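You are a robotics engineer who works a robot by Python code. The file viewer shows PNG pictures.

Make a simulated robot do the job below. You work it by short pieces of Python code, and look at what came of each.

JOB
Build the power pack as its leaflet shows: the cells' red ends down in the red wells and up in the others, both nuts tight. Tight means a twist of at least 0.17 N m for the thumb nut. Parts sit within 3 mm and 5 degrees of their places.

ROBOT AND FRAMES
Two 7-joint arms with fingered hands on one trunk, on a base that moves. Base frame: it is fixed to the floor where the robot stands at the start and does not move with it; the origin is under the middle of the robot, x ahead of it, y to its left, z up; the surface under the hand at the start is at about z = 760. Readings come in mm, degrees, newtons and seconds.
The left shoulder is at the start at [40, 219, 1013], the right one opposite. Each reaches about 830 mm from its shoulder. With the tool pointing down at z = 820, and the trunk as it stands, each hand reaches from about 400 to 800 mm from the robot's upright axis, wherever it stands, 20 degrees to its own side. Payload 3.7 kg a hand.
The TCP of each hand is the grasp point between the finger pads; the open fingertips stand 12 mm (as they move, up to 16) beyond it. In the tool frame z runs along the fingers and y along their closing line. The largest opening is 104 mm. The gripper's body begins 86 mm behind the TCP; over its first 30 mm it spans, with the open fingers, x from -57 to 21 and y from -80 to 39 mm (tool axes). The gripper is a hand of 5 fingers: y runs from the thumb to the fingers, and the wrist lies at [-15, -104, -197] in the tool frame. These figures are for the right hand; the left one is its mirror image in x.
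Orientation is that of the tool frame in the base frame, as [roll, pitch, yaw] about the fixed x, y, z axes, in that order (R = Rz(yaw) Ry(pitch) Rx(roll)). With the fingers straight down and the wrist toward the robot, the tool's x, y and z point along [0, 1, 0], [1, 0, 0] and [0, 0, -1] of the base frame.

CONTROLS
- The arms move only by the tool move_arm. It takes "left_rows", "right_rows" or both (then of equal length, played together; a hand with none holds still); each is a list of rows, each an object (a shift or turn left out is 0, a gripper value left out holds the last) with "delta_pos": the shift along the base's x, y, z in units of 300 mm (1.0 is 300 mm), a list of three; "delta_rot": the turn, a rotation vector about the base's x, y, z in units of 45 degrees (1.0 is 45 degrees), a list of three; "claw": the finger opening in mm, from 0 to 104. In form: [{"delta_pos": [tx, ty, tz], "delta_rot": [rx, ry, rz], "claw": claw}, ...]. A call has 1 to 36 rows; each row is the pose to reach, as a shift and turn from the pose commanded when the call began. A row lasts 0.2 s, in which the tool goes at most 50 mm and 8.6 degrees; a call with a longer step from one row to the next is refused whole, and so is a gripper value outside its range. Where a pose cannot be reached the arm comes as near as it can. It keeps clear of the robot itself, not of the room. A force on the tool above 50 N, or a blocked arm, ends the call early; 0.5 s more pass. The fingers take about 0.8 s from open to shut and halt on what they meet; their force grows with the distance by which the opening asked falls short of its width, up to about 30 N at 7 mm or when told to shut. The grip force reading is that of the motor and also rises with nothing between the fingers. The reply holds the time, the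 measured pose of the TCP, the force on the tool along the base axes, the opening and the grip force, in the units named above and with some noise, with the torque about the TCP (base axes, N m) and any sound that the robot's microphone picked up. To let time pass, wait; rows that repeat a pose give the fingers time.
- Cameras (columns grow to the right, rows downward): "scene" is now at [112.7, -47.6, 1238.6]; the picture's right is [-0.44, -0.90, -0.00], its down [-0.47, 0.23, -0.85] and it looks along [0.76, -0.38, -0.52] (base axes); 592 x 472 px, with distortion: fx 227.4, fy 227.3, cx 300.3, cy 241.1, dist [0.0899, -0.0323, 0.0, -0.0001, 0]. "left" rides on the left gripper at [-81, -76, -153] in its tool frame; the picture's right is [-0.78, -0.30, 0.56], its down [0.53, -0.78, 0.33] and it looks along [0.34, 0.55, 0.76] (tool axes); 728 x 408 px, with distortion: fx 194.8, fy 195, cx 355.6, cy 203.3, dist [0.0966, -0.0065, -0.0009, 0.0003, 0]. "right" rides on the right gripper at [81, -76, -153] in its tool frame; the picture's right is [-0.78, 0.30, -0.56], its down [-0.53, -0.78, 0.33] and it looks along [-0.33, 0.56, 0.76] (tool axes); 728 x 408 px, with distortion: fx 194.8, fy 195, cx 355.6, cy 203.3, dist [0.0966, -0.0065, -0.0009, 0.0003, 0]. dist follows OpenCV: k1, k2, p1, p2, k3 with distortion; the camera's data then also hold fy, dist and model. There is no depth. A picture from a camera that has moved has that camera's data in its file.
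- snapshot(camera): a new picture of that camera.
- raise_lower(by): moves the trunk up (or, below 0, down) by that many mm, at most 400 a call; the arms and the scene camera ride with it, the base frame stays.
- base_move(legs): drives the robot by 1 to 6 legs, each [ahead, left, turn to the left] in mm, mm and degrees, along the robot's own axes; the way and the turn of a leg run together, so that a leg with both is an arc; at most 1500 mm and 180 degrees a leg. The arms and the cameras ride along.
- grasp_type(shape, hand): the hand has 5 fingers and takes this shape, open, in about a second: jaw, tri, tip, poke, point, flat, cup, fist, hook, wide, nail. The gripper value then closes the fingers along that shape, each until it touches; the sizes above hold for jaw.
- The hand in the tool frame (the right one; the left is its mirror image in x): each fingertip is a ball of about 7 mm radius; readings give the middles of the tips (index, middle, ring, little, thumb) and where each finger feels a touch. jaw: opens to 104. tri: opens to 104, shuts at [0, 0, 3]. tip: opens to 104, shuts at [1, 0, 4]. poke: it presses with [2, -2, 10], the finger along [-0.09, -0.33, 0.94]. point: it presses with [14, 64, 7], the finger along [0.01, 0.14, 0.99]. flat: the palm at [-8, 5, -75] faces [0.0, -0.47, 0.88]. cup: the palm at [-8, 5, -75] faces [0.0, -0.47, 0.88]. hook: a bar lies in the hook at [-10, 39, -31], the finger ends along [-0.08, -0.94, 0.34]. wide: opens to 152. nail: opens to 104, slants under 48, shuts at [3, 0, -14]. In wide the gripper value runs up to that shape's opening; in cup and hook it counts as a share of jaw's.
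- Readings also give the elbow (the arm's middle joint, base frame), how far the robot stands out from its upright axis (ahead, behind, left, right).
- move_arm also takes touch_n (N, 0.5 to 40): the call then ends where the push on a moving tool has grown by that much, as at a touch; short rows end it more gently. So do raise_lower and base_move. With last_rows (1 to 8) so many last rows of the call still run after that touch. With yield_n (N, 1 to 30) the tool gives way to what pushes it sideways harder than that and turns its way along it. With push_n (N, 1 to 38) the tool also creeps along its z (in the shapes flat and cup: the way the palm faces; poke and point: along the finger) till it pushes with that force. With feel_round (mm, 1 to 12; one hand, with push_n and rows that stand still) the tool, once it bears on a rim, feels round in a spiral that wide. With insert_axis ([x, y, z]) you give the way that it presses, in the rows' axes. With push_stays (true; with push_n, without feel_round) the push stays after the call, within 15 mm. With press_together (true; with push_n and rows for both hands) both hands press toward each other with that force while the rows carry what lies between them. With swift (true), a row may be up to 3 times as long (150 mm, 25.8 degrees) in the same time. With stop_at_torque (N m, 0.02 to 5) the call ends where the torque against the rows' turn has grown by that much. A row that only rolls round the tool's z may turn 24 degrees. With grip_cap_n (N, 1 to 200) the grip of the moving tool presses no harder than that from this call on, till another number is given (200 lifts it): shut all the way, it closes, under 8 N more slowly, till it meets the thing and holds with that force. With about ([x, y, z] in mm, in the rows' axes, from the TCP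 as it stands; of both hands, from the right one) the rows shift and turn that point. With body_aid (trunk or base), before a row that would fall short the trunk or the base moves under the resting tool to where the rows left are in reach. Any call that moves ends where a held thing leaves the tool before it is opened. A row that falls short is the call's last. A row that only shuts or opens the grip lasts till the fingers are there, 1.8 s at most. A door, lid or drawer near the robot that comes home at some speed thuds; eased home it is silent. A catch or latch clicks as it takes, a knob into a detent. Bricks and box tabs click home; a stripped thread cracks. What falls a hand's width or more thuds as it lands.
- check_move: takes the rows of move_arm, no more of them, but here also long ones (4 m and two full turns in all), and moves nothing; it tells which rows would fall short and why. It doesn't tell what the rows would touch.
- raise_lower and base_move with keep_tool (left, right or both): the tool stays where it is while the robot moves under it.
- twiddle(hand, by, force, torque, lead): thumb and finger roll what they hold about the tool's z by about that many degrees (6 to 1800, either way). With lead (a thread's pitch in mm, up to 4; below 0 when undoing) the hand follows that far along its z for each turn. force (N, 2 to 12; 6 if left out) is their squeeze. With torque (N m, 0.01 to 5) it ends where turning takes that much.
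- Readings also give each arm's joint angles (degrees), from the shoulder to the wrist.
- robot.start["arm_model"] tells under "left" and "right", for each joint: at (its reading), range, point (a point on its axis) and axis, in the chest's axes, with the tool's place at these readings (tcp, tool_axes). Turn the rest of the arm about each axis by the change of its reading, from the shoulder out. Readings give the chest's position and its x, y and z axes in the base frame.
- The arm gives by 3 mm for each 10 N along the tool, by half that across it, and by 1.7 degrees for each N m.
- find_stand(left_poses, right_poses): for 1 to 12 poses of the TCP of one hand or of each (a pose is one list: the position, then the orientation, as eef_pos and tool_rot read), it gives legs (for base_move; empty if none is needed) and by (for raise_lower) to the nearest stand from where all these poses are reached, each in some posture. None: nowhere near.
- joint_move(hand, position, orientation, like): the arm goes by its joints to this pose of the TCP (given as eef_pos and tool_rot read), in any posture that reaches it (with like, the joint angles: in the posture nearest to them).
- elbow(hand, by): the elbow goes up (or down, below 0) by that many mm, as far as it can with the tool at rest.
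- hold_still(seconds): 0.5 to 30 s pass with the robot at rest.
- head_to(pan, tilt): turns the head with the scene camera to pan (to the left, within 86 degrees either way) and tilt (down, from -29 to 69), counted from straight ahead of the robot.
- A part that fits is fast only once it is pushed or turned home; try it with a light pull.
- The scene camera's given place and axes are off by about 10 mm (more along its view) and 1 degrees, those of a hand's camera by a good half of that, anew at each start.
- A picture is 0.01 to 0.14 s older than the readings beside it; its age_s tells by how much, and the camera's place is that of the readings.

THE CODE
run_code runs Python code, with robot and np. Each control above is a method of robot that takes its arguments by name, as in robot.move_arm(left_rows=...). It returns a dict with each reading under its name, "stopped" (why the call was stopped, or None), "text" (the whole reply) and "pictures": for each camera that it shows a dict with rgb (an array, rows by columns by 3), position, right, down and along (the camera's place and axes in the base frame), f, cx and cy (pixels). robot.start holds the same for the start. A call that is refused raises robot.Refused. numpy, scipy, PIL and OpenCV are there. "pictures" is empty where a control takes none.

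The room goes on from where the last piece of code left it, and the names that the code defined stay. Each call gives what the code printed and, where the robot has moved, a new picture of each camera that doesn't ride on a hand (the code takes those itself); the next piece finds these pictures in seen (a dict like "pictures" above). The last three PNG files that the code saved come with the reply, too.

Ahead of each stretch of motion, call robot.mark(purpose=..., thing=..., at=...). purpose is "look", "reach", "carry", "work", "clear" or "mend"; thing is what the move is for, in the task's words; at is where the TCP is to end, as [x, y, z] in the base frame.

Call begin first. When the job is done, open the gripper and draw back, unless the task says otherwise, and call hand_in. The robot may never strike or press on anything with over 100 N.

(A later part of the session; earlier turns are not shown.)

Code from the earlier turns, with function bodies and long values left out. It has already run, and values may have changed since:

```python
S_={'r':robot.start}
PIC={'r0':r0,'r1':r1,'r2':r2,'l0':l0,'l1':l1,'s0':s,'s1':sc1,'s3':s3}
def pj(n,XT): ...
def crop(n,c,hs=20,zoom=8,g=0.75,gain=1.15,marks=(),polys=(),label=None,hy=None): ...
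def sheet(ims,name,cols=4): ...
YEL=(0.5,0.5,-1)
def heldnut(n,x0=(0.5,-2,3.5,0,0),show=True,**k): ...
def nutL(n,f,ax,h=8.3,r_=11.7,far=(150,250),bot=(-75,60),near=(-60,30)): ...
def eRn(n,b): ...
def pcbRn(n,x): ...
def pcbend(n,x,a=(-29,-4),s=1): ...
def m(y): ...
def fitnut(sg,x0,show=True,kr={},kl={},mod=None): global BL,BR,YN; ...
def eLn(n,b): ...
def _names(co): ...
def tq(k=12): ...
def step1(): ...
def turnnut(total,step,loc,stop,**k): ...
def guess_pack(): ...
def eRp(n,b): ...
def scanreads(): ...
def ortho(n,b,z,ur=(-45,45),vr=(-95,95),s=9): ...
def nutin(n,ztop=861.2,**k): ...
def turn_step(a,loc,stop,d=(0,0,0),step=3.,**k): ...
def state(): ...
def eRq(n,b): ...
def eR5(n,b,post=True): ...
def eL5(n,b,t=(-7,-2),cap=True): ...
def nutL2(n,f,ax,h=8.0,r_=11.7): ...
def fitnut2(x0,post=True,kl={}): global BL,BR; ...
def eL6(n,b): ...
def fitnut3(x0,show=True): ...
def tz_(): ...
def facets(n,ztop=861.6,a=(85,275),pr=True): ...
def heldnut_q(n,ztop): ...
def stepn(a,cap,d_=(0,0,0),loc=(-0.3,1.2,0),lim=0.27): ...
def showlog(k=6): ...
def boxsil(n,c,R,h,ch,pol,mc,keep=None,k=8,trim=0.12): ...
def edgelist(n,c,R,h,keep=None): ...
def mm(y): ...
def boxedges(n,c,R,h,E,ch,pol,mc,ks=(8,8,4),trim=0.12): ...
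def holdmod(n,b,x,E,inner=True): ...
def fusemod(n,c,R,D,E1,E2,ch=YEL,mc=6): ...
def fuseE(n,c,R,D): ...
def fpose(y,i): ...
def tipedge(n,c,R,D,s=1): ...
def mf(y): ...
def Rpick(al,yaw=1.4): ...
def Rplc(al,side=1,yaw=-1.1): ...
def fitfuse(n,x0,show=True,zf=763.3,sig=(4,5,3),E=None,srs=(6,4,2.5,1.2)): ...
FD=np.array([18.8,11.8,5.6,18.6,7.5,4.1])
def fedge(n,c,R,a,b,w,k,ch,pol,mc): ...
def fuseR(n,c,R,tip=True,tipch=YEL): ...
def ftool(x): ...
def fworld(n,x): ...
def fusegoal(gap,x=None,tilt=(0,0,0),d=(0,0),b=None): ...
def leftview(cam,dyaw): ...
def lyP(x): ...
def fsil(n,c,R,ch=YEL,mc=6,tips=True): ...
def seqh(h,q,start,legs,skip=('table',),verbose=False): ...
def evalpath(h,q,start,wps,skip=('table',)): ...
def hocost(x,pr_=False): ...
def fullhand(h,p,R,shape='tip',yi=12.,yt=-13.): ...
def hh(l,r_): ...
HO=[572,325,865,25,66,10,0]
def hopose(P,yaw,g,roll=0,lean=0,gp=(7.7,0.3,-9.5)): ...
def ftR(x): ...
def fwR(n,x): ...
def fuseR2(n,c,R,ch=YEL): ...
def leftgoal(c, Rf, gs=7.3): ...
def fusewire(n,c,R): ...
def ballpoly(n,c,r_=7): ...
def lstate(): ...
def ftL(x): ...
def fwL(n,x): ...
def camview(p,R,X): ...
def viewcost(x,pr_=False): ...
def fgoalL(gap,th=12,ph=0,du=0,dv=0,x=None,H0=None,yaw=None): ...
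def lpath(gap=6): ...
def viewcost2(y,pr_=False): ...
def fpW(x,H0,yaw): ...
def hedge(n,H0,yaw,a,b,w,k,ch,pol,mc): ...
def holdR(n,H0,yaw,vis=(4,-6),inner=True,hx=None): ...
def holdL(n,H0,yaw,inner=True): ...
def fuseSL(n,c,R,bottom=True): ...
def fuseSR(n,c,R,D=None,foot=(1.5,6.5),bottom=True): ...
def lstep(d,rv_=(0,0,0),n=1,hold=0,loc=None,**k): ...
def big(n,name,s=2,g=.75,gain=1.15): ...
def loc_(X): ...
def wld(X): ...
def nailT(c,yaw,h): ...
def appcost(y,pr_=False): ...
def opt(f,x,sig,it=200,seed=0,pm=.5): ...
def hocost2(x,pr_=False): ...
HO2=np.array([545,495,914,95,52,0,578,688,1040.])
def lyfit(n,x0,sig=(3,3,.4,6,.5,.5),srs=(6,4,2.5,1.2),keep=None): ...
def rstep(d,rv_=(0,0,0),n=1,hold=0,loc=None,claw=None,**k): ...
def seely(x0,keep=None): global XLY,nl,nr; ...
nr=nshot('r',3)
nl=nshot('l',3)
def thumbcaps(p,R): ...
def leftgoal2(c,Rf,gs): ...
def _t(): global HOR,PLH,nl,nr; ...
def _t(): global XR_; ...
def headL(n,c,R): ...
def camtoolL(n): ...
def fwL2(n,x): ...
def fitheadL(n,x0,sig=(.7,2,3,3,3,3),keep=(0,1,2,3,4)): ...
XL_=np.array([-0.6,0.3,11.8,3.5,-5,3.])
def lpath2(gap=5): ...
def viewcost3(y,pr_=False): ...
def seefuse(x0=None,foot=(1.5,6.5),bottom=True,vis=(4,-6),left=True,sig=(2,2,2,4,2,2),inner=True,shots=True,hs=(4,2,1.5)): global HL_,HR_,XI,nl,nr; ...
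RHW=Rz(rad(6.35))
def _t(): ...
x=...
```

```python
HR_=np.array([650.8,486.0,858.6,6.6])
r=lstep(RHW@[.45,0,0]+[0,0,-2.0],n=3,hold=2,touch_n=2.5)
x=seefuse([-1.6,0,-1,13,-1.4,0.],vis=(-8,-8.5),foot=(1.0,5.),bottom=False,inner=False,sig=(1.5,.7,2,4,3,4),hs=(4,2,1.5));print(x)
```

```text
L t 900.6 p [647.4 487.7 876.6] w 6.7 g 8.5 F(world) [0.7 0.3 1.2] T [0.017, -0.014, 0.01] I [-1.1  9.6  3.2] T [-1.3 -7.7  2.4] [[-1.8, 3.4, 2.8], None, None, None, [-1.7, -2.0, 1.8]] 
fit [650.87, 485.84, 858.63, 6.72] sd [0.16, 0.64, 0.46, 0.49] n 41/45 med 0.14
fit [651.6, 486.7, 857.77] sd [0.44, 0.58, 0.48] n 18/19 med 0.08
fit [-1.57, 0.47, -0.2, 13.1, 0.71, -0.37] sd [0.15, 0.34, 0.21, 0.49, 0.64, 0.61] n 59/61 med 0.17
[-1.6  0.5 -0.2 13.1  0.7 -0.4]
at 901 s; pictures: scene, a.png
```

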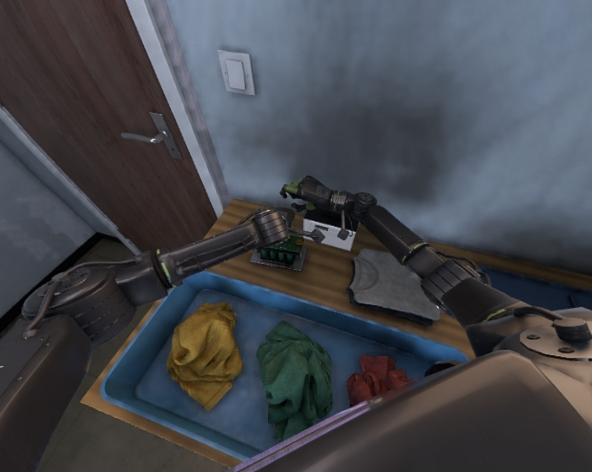

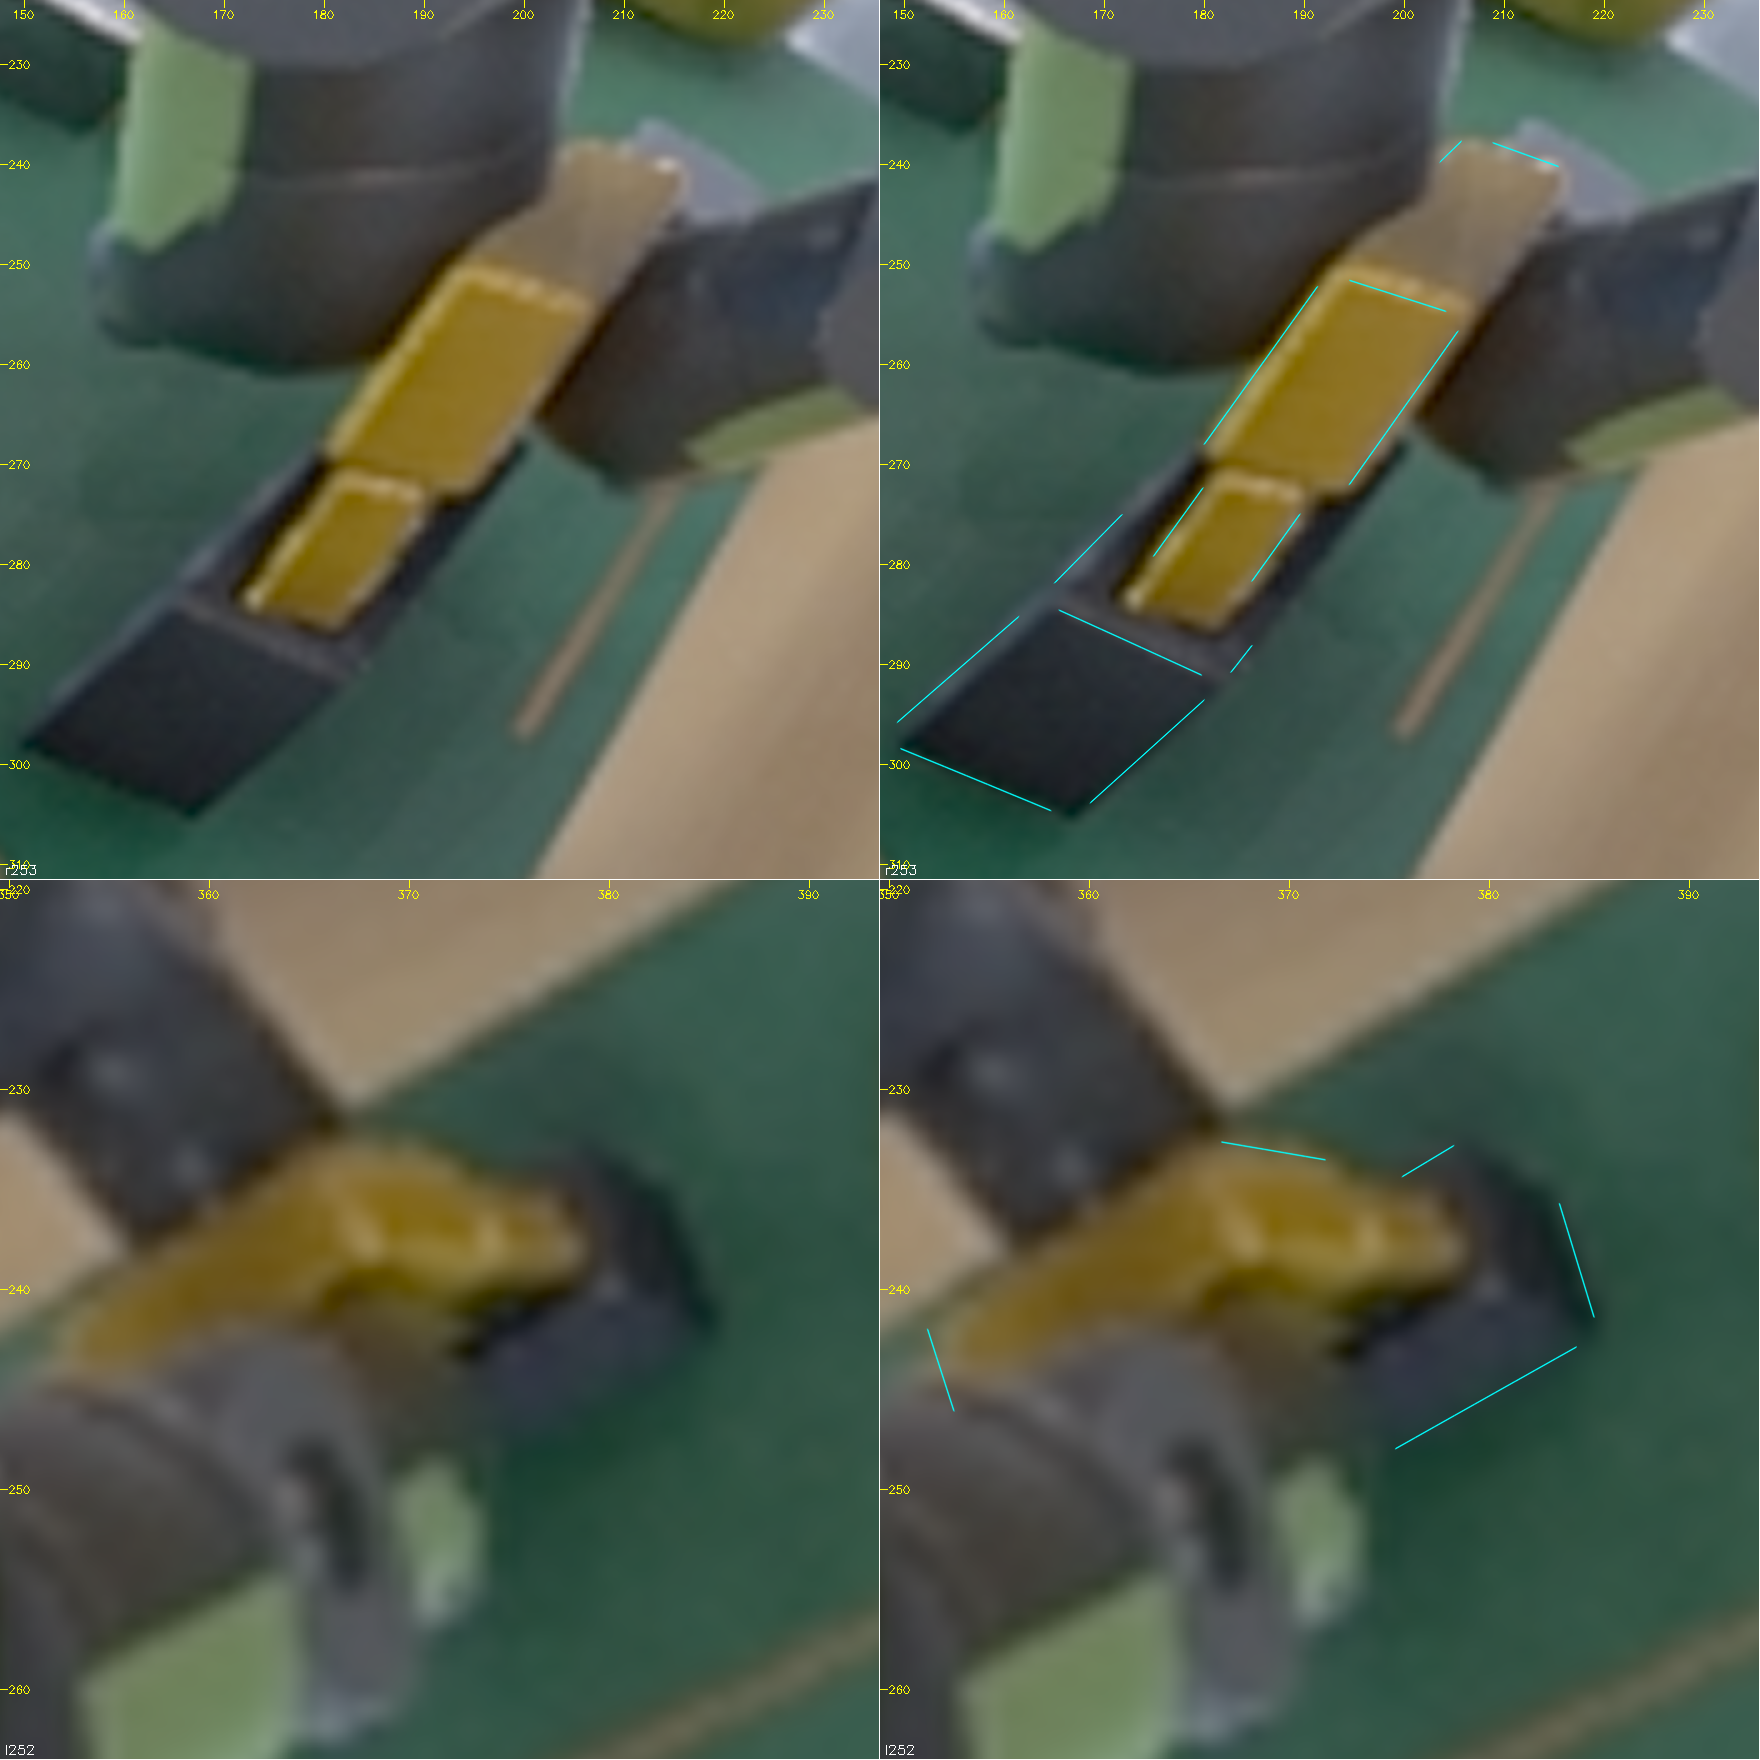

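```python
x=seefuse([-1.6,0,-.7,13,-1.,0.],vis=(-8,-8.5),foot=(1.0,6.),bottom=True,inner=False,sig=(1.5,1.5,2,4,3,4),hs=(4,2,1.5),shots=False);print(x)
sheet([crop(n,(192,262),32,15,g=.55,gain=1.35) for n in ('r252',nr)]+[crop(n,(369,240),20,24,g=.55,gain=1.35) for n in ('l251',nl)],'b.png',2)
print(S_['r']['text'][:900])
```

```text
fit [650.85, 485.74, 858.69, 6.84] sd [0.16, 0.64, 0.46, 0.49] n 41/45 med 0.14
fit [651.59, 486.84, 857.78] sd [0.44, 0.57, 0.48] n 18/19 med 0.08
fit [-1.54, 0.22, -0.32, 13.14, 0.13, -0.41] sd [0.15, 0.25, 0.2, 0.45, 0.67, 0.62] n 76/78 med 0.17
[-1.5  0.2 -0.3 13.1  0.1 -0.4]
time_s: 900.6
left_eef_pos: [792.3, 171.2, 876.6]
left_tool_rot: [171.7, -5.4, 75.3]
left_force: [0.8, 0.0, 1.2]
left_mean force: [0.94, 0.05, 1.24]
left_ft_torque: [0.01, -0.02, 0.01]
left_width: 6.7
left_grasp_force: 8.5
left_shape: tip
left_fingertips: [[-1.1, 9.6, 3.2], [7.7, -3.4, -59.0], [25.5, -3.4, -64.7], [37.2, -6.3, -69.7], [-1.3, -7.7, 2.4]]
left_touch: [[-1.8, 3.4, 2.8], -, -, -, [-1.7, -2.0, 1.8]]
left_joint angles: [66.3, -1.3, -90.1, 74.4, 25.8, -59.7, 58.4]
left_elbow: [509.1, 452.6, 1093.6]
right_eef_pos: [877.7, 160.1, 936.7]
right_tool_rot: [124.2, 11.4, 157.9]
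right_force: [-0.8, 0.4, 0.3]
right_mean force: [0.24, 0.08, 0.57]
right_ft_torque: [0.01, 0.0, 0.0]
right_width: 28.1
right_grasp_force: 0.1
right_shape: nail
right_fingertips: [[2.0, 20.5, -14.2], [-9.1, -4.4, -47.9], [-25.2, -7.4, -56.2], [-35.4, -9.6, -61.7], [1.7, -21.8, -15.0]]
right_joint angles: [30.3,
at 901 s; pictures: a.png, b.png
```

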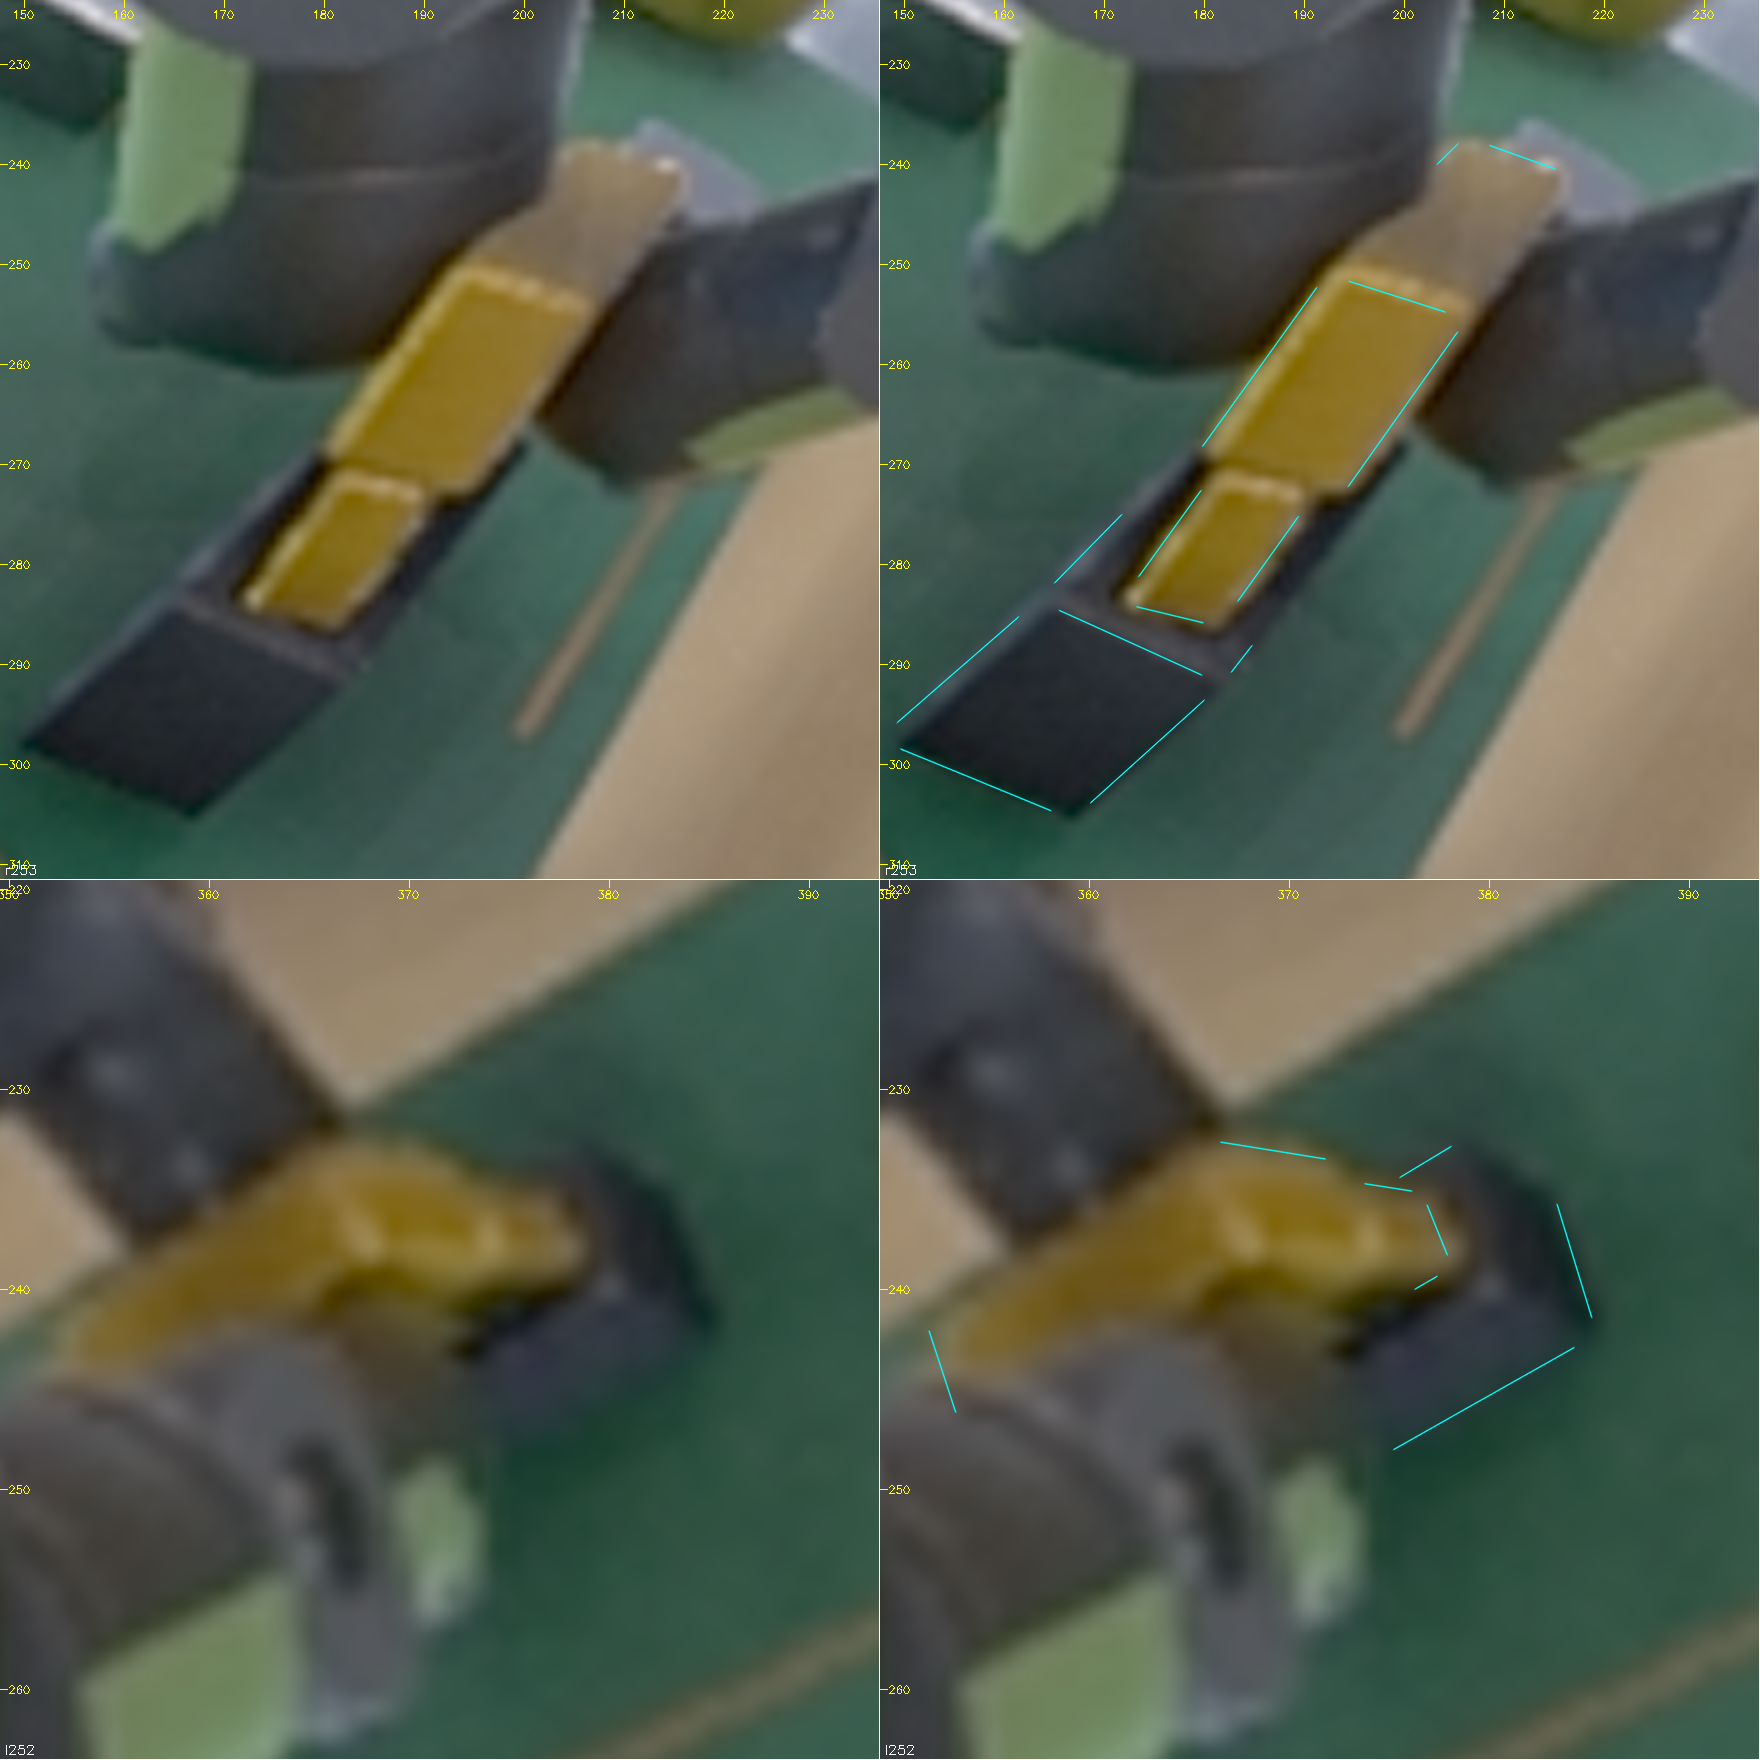

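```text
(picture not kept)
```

```python
TIPL=np.array([-1.3,0.,19.])
HR_=np.array([650.85,486.0,858.6,6.6])
r=lstep(RHW@[.15,0,0]+[0,0,-.6],RHW@[0,6.5,0],n=6,hold=2,touch_n=4)
print(r.get('left_mean force'),r['left_joint angles'])
x=seefuse([-1.8,0.2,-.8,6.5,0,0.],vis=(-8,-8.5),foot=(1.0,5.),bottom=False,inner=False,sig=(1.5,.5,2,4,2,4),hs=(4,2,1.5));print(x)
```

```text
L t 902.4 p [650.3 488.3 875.1] w 6.8 g 8.7 F(world) [ 0.2 -0.2  1.9] T [-0.001, -0.022, 0.01] I [-1.1  9.6  3.2] T [-1.3 -7.7  2.4] [[-2.2, 3.4, 2.5], None, None, None, [-1.0, -1.8, 2.5]] 
[0.42, -0.08, 1.56] [68.1, -4.6, -88.8, 67.8, 35.1, -61.5, 50.8]
fit [650.84, 485.79, 858.79, 6.71] sd [0.15, 0.64, 0.46, 0.49] n 40/45 med 0.13
fit [650.26, 487.32, 857.75] sd [0.37, 0.53, 0.49] n 18/19 med 0.08
fit [-1.57, 0.15, -0.3, 6.72, 1.72, -1.1] sd [0.21, 0.42, 0.62, 0.52, 1.73, 0.95] n 56/61 med 0.19
[-1.6  0.1 -0.3  6.7  1.7 -1.1]
at 902 s; pictures: scene, a.png
```

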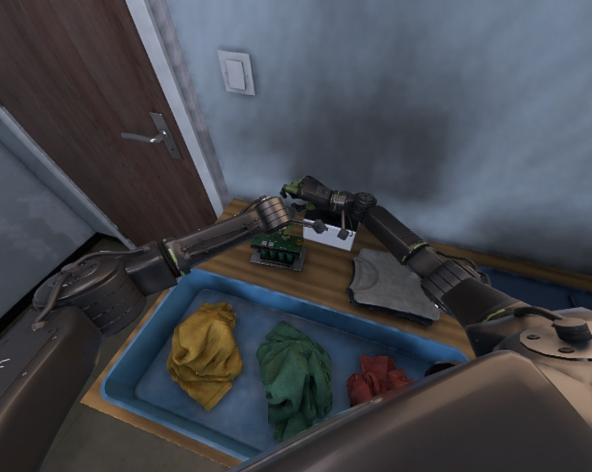

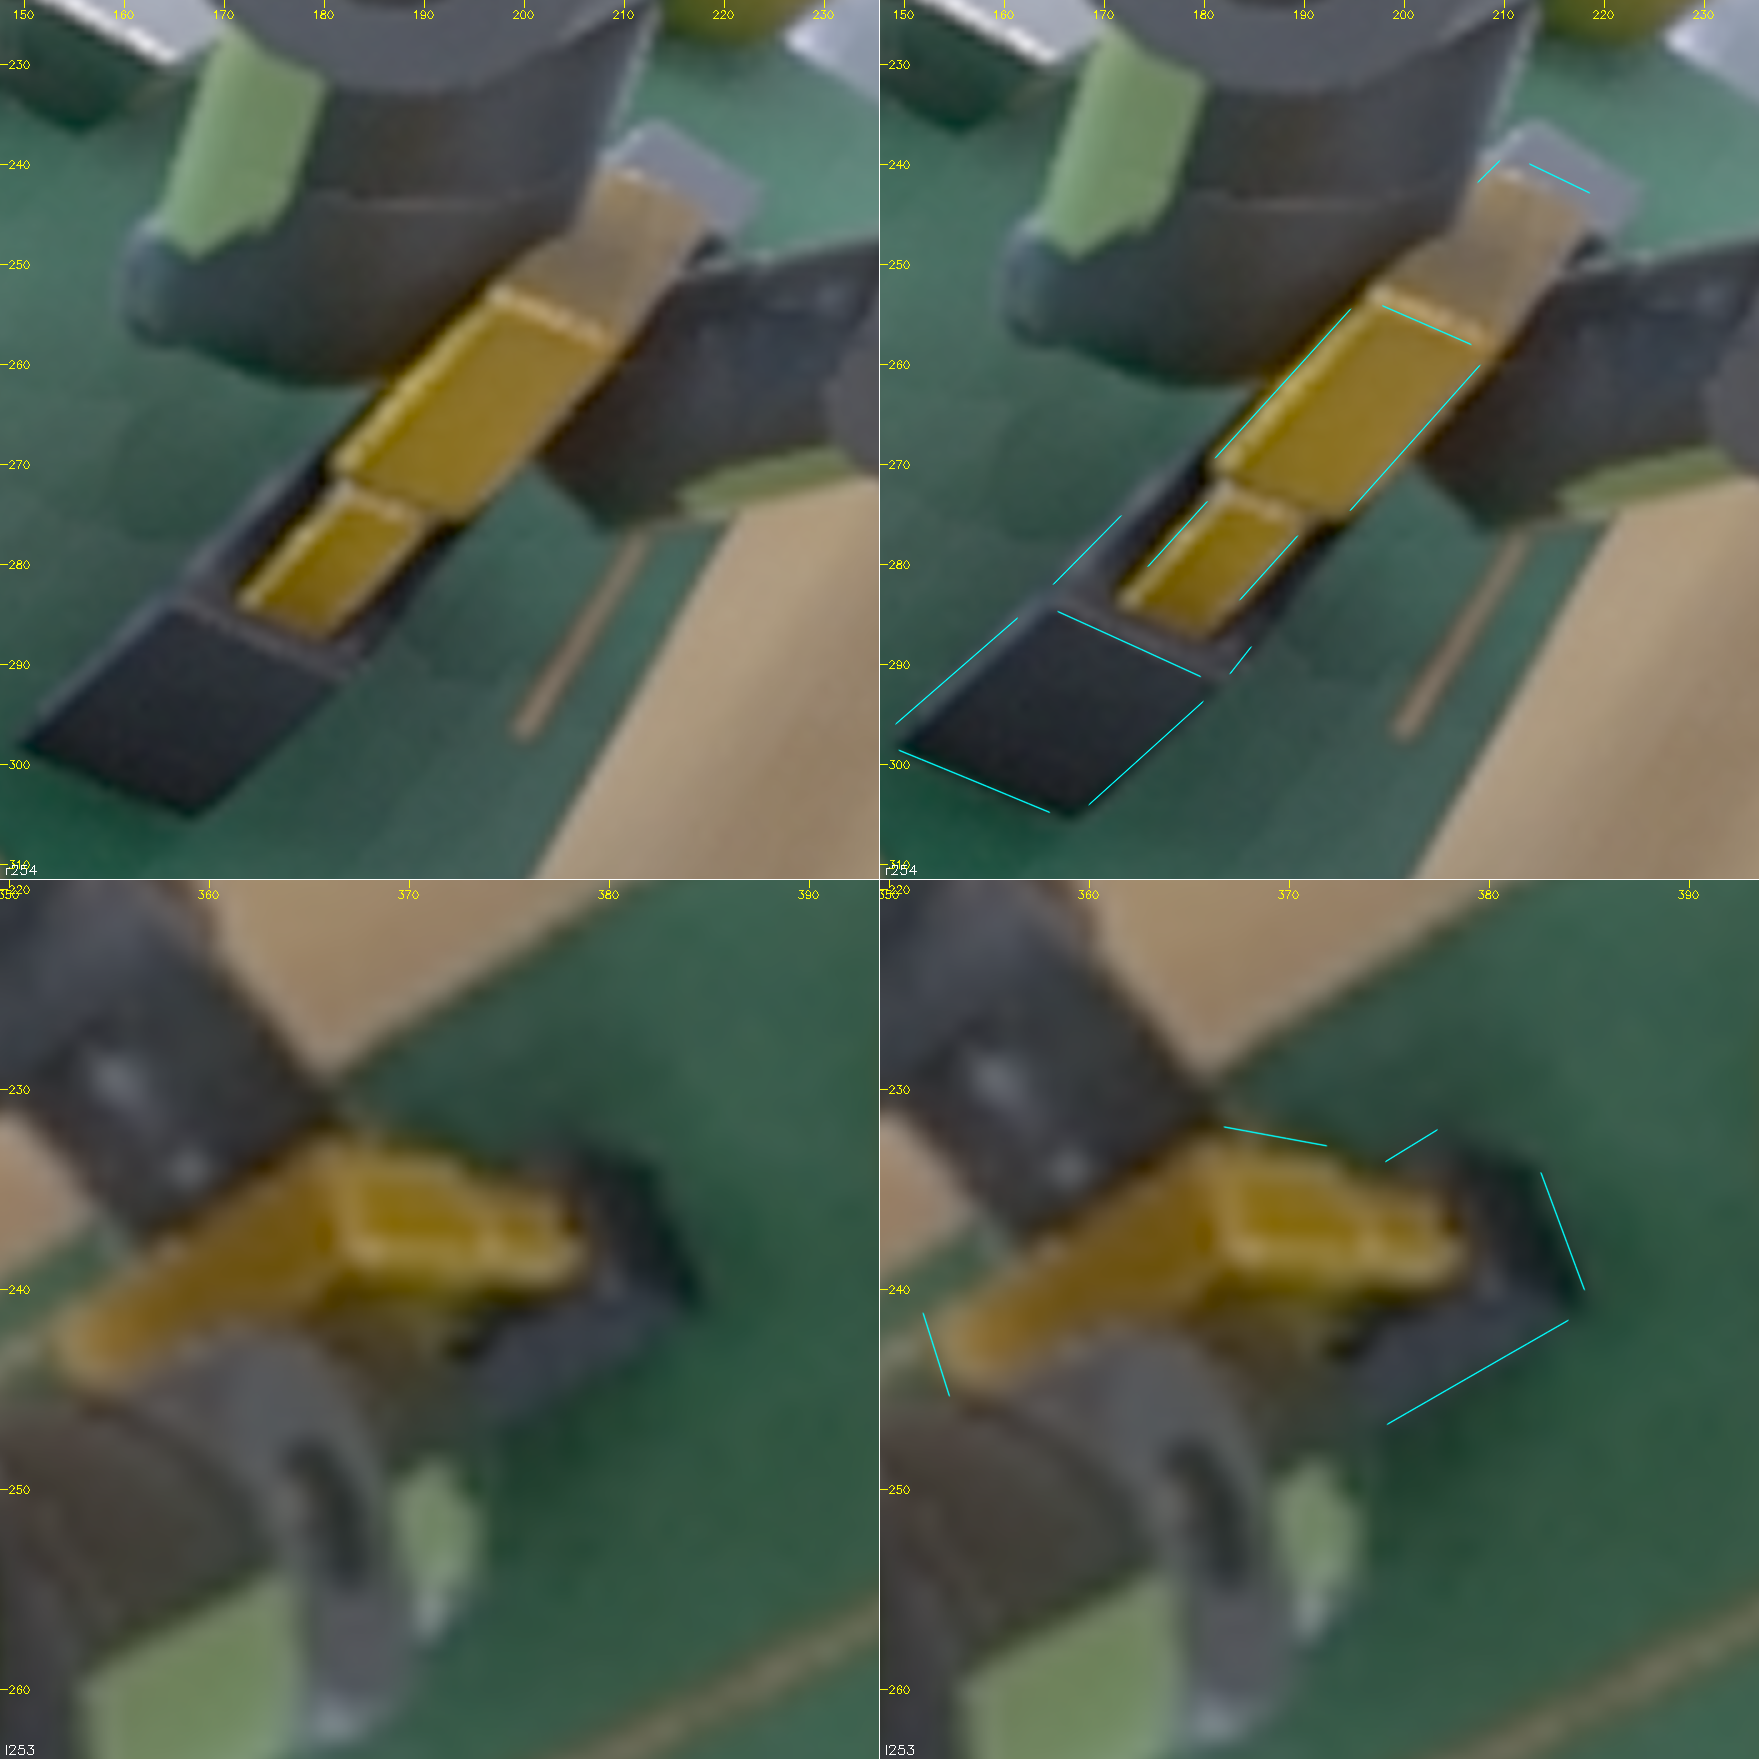

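```python
def fuseSR(n,c,R,D=None,foot=(1.5,6.5),bottom=True):
    W,Hb,Tb,Wf,Hf,Tf=FD if D is None else D;w=W/2;t=Tb/2;wf=Wf/2;tf=Tf/2
    o=[fedge(n,c,R,[w,-Hb+1.2,-t],[w,-1.2,-t],[0,0,-1],10,YEL,1,8),fedge(n,c,R,[w,-Hb+1.2,t],[w,-1.2,t],[0,0,1],10,YEL,1,8),fedge(n,c,R,[-w,-Hb,-t+1.3],[-w,-Hb,t-1.5],[-1,-1,0],5,(1,0,-1),1,5),
       fedge(n,c,R,[-w+1.2,-Hb,-t],[-w+4.5,-Hb,-t],[0,0,-1],6,(1,0,-1),1,5)]
    if foot: o+=[fedge(n,c,R,[wf,foot[0],-tf],[wf,foot[1],-tf],[0,0,-1],7,YEL,1,8),fedge(n,c,R,[wf,foot[0],tf],[wf,foot[1],tf],[0,0,1],7,YEL,1,8)]
    if bottom: o+=[fedge(n,c,R,[wf,Hf,-tf+.7],[wf,Hf,tf-.7],[0,1,0],6,YEL,1,8)]
    o+=[fedge(n,c,R,[w,-Hb+.4,-t+1],[w,-Hb+.4,t-1],[0,1,0],6,(0,0,1),1,6)]
    return o
HR_=np.array([650.85,486.0,858.6,6.6])
x=seefuse([-1.8,0.,-1.2,6.5,0,0.],vis=(-8,-8.5),foot=(1.0,5.),bottom=False,inner=False,sig=(1.5,.3,2,4,2,4),hs=(4,2,1.5),shots=False);print('before',x)
r=lstep(RHW@[1.4,0,0]+[0,0,-1.0],n=4,hold=2,touch_n=4)
print(r.get('left_mean force'),r['left_joint angles'])
HR_=np.array([650.85,486.0,858.6,6.6])
x=seefuse([-1.8,0.,-1.5,2,0,0.],vis=(-8,-8.5),foot=(1.0,4.5),bottom=False,inner=False,sig=(1.5,.3,2,4,2,4),hs=(4,2,1.5));print(x)
```

```text
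fit [650.84, 485.79, 858.79, 6.71] sd [0.15, 0.64, 0.46, 0.49] n 40/45 med 0.13
fit [650.23, 487.35, 857.76] sd [0.38, 0.53, 0.49] n 17/19 med 0.05
fit [-1.5, 0.14, -1.2, 6.7, -0.9, -1.46] sd [0.15, 0.26, 0.17, 0.52, 0.48, 0.55] n 60/61 med 0.16
before [-1.5  0.1 -1.2  6.7 -0.9 -1.5]
L t 903.8 p [650.9 488.8 875.2] w 6.9 g 8.5 F(world) [-0.5 -0.3  3.7] T [-0.018, -0.008, 0.01] I [-1.1  9.6  3.2] T [-1.3 -7.7  2.4] [[-2.5, 3.8, 3.5], None, None, None, [-1.2, -3.3, 2.8]] 
[-1.75, 0.36, 3.39] [68.1, -4.9, -88.7, 67.2, 35.2, -61.1, 50.5]
fit [650.88, 485.8, 858.75, 6.66] sd [0.15, 0.64, 0.45, 0.49] n 41/45 med 0.12
fit [651.19, 486.59, 857.75] sd [0.45, 0.59, 0.49] n 15/19 med 0.07
fit [-1.59, 0.15, -1.13, 2.67, -3.27, -1.04] sd [0.16, 0.24, 0.16, 0.56, 0.48, 0.62] n 60/61 med 0.12
[-1.6  0.1 -1.1  2.7 -3.3 -1. ]
at 904 s; pictures: scene, a.png
```

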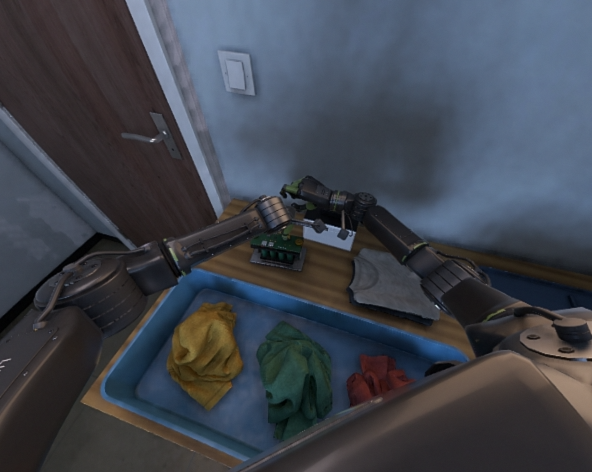

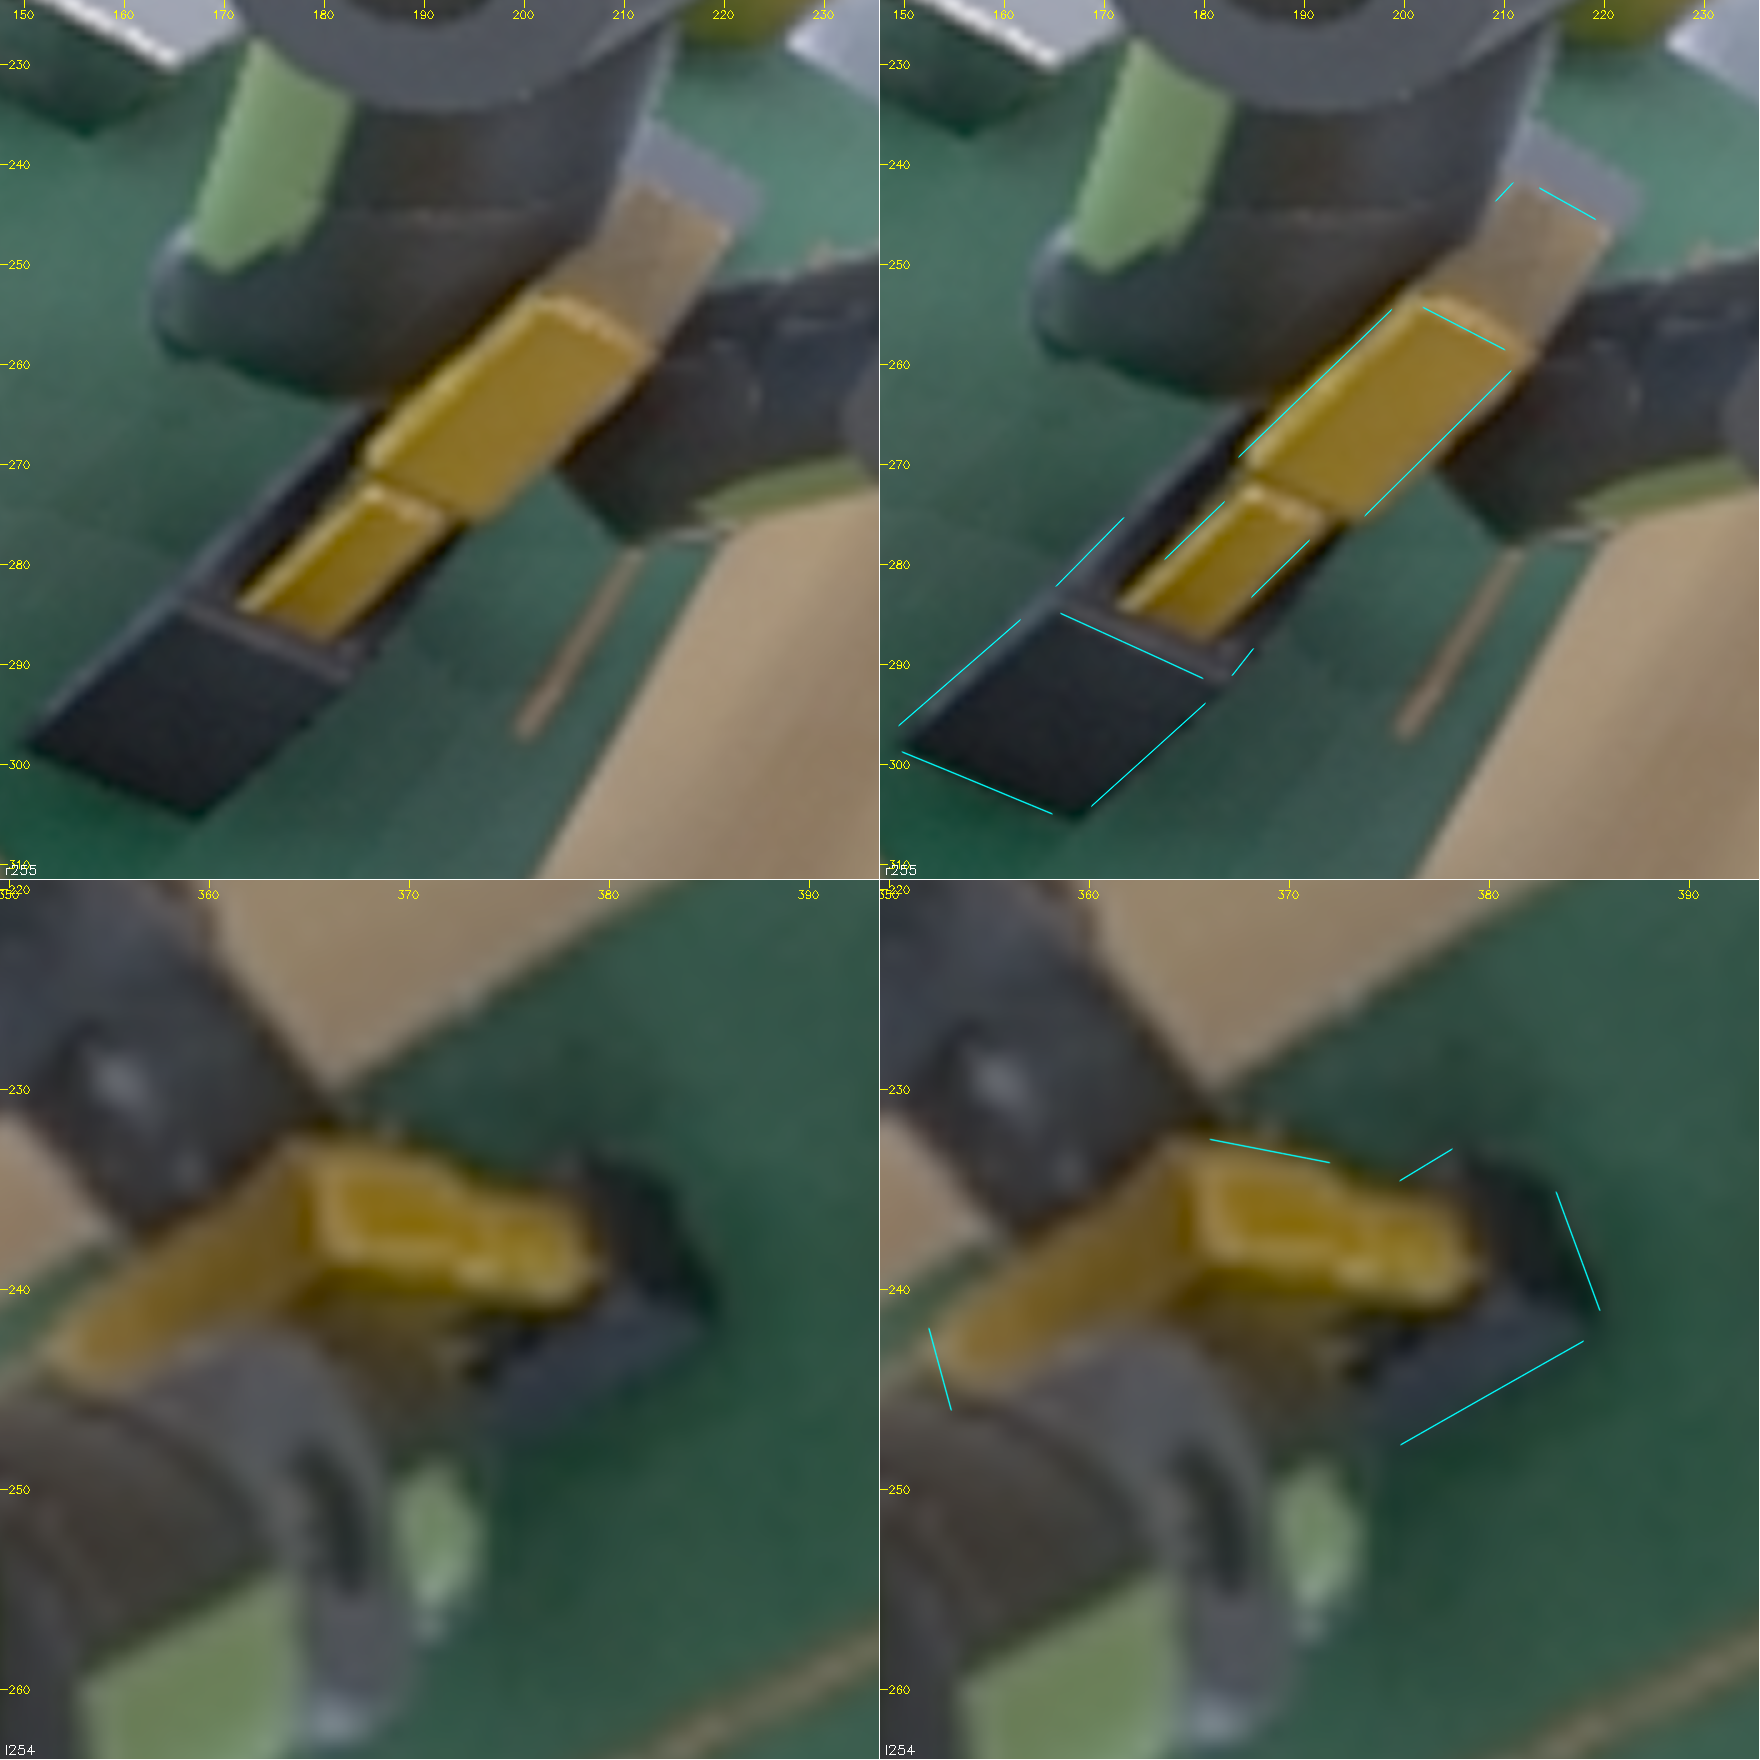

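```python
r=lstep(RHW@[0,-.8,0]+[0,0,-4.2],n=6,hold=2,touch_n=6.5)
print(r.get('left_mean force'),r['left_joint angles'])
HR_=np.array([650.85,486.0,858.6,6.6])
x=seefuse([-1.6,0.,-2.8,2,-1,-1.],vis=(-8,-8.5),foot=(1.0,3.),bottom=False,inner=False,sig=(1.,.3,2,4,3,3),hs=(4,2,1.5));print(x)
```

```text
L t 905.6 p [651.3 488.4 872.2] w 7.0 g 8.1 F(world) [-0.9  0.6  7.5] T [0.031, 0.004, 0.02] I [-1.1  9.6  3.2] T [-1.3 -7.7  2.4] [[-1.0, 4.0, 3.2], None, None, None, [-1.3, -2.4, 2.7]] 
[-0.56, 0.69, 7.12] [67.8, -5.1, -88.8, 66.7, 34.8, -60.8, 50.5]
fit [650.81, 485.83, 858.7, 6.69] sd [0.18, 0.65, 0.46, 0.49] n 36/45 med 0.13
fit [651.24, 486.18, 857.73] sd [0.46, 0.57, 0.49] n 14/19 med 0.08
fit [-1.75, 0.02, -2.41, 0.63, -0.0, -1.63] sd [0.17, 0.24, 0.16, 0.59, 0.48, 0.57] n 61/61 med 0.15
[-1.7  0.  -2.4  0.6 -0.  -1.6]
at 906 s; pictures: scene, a.png
```

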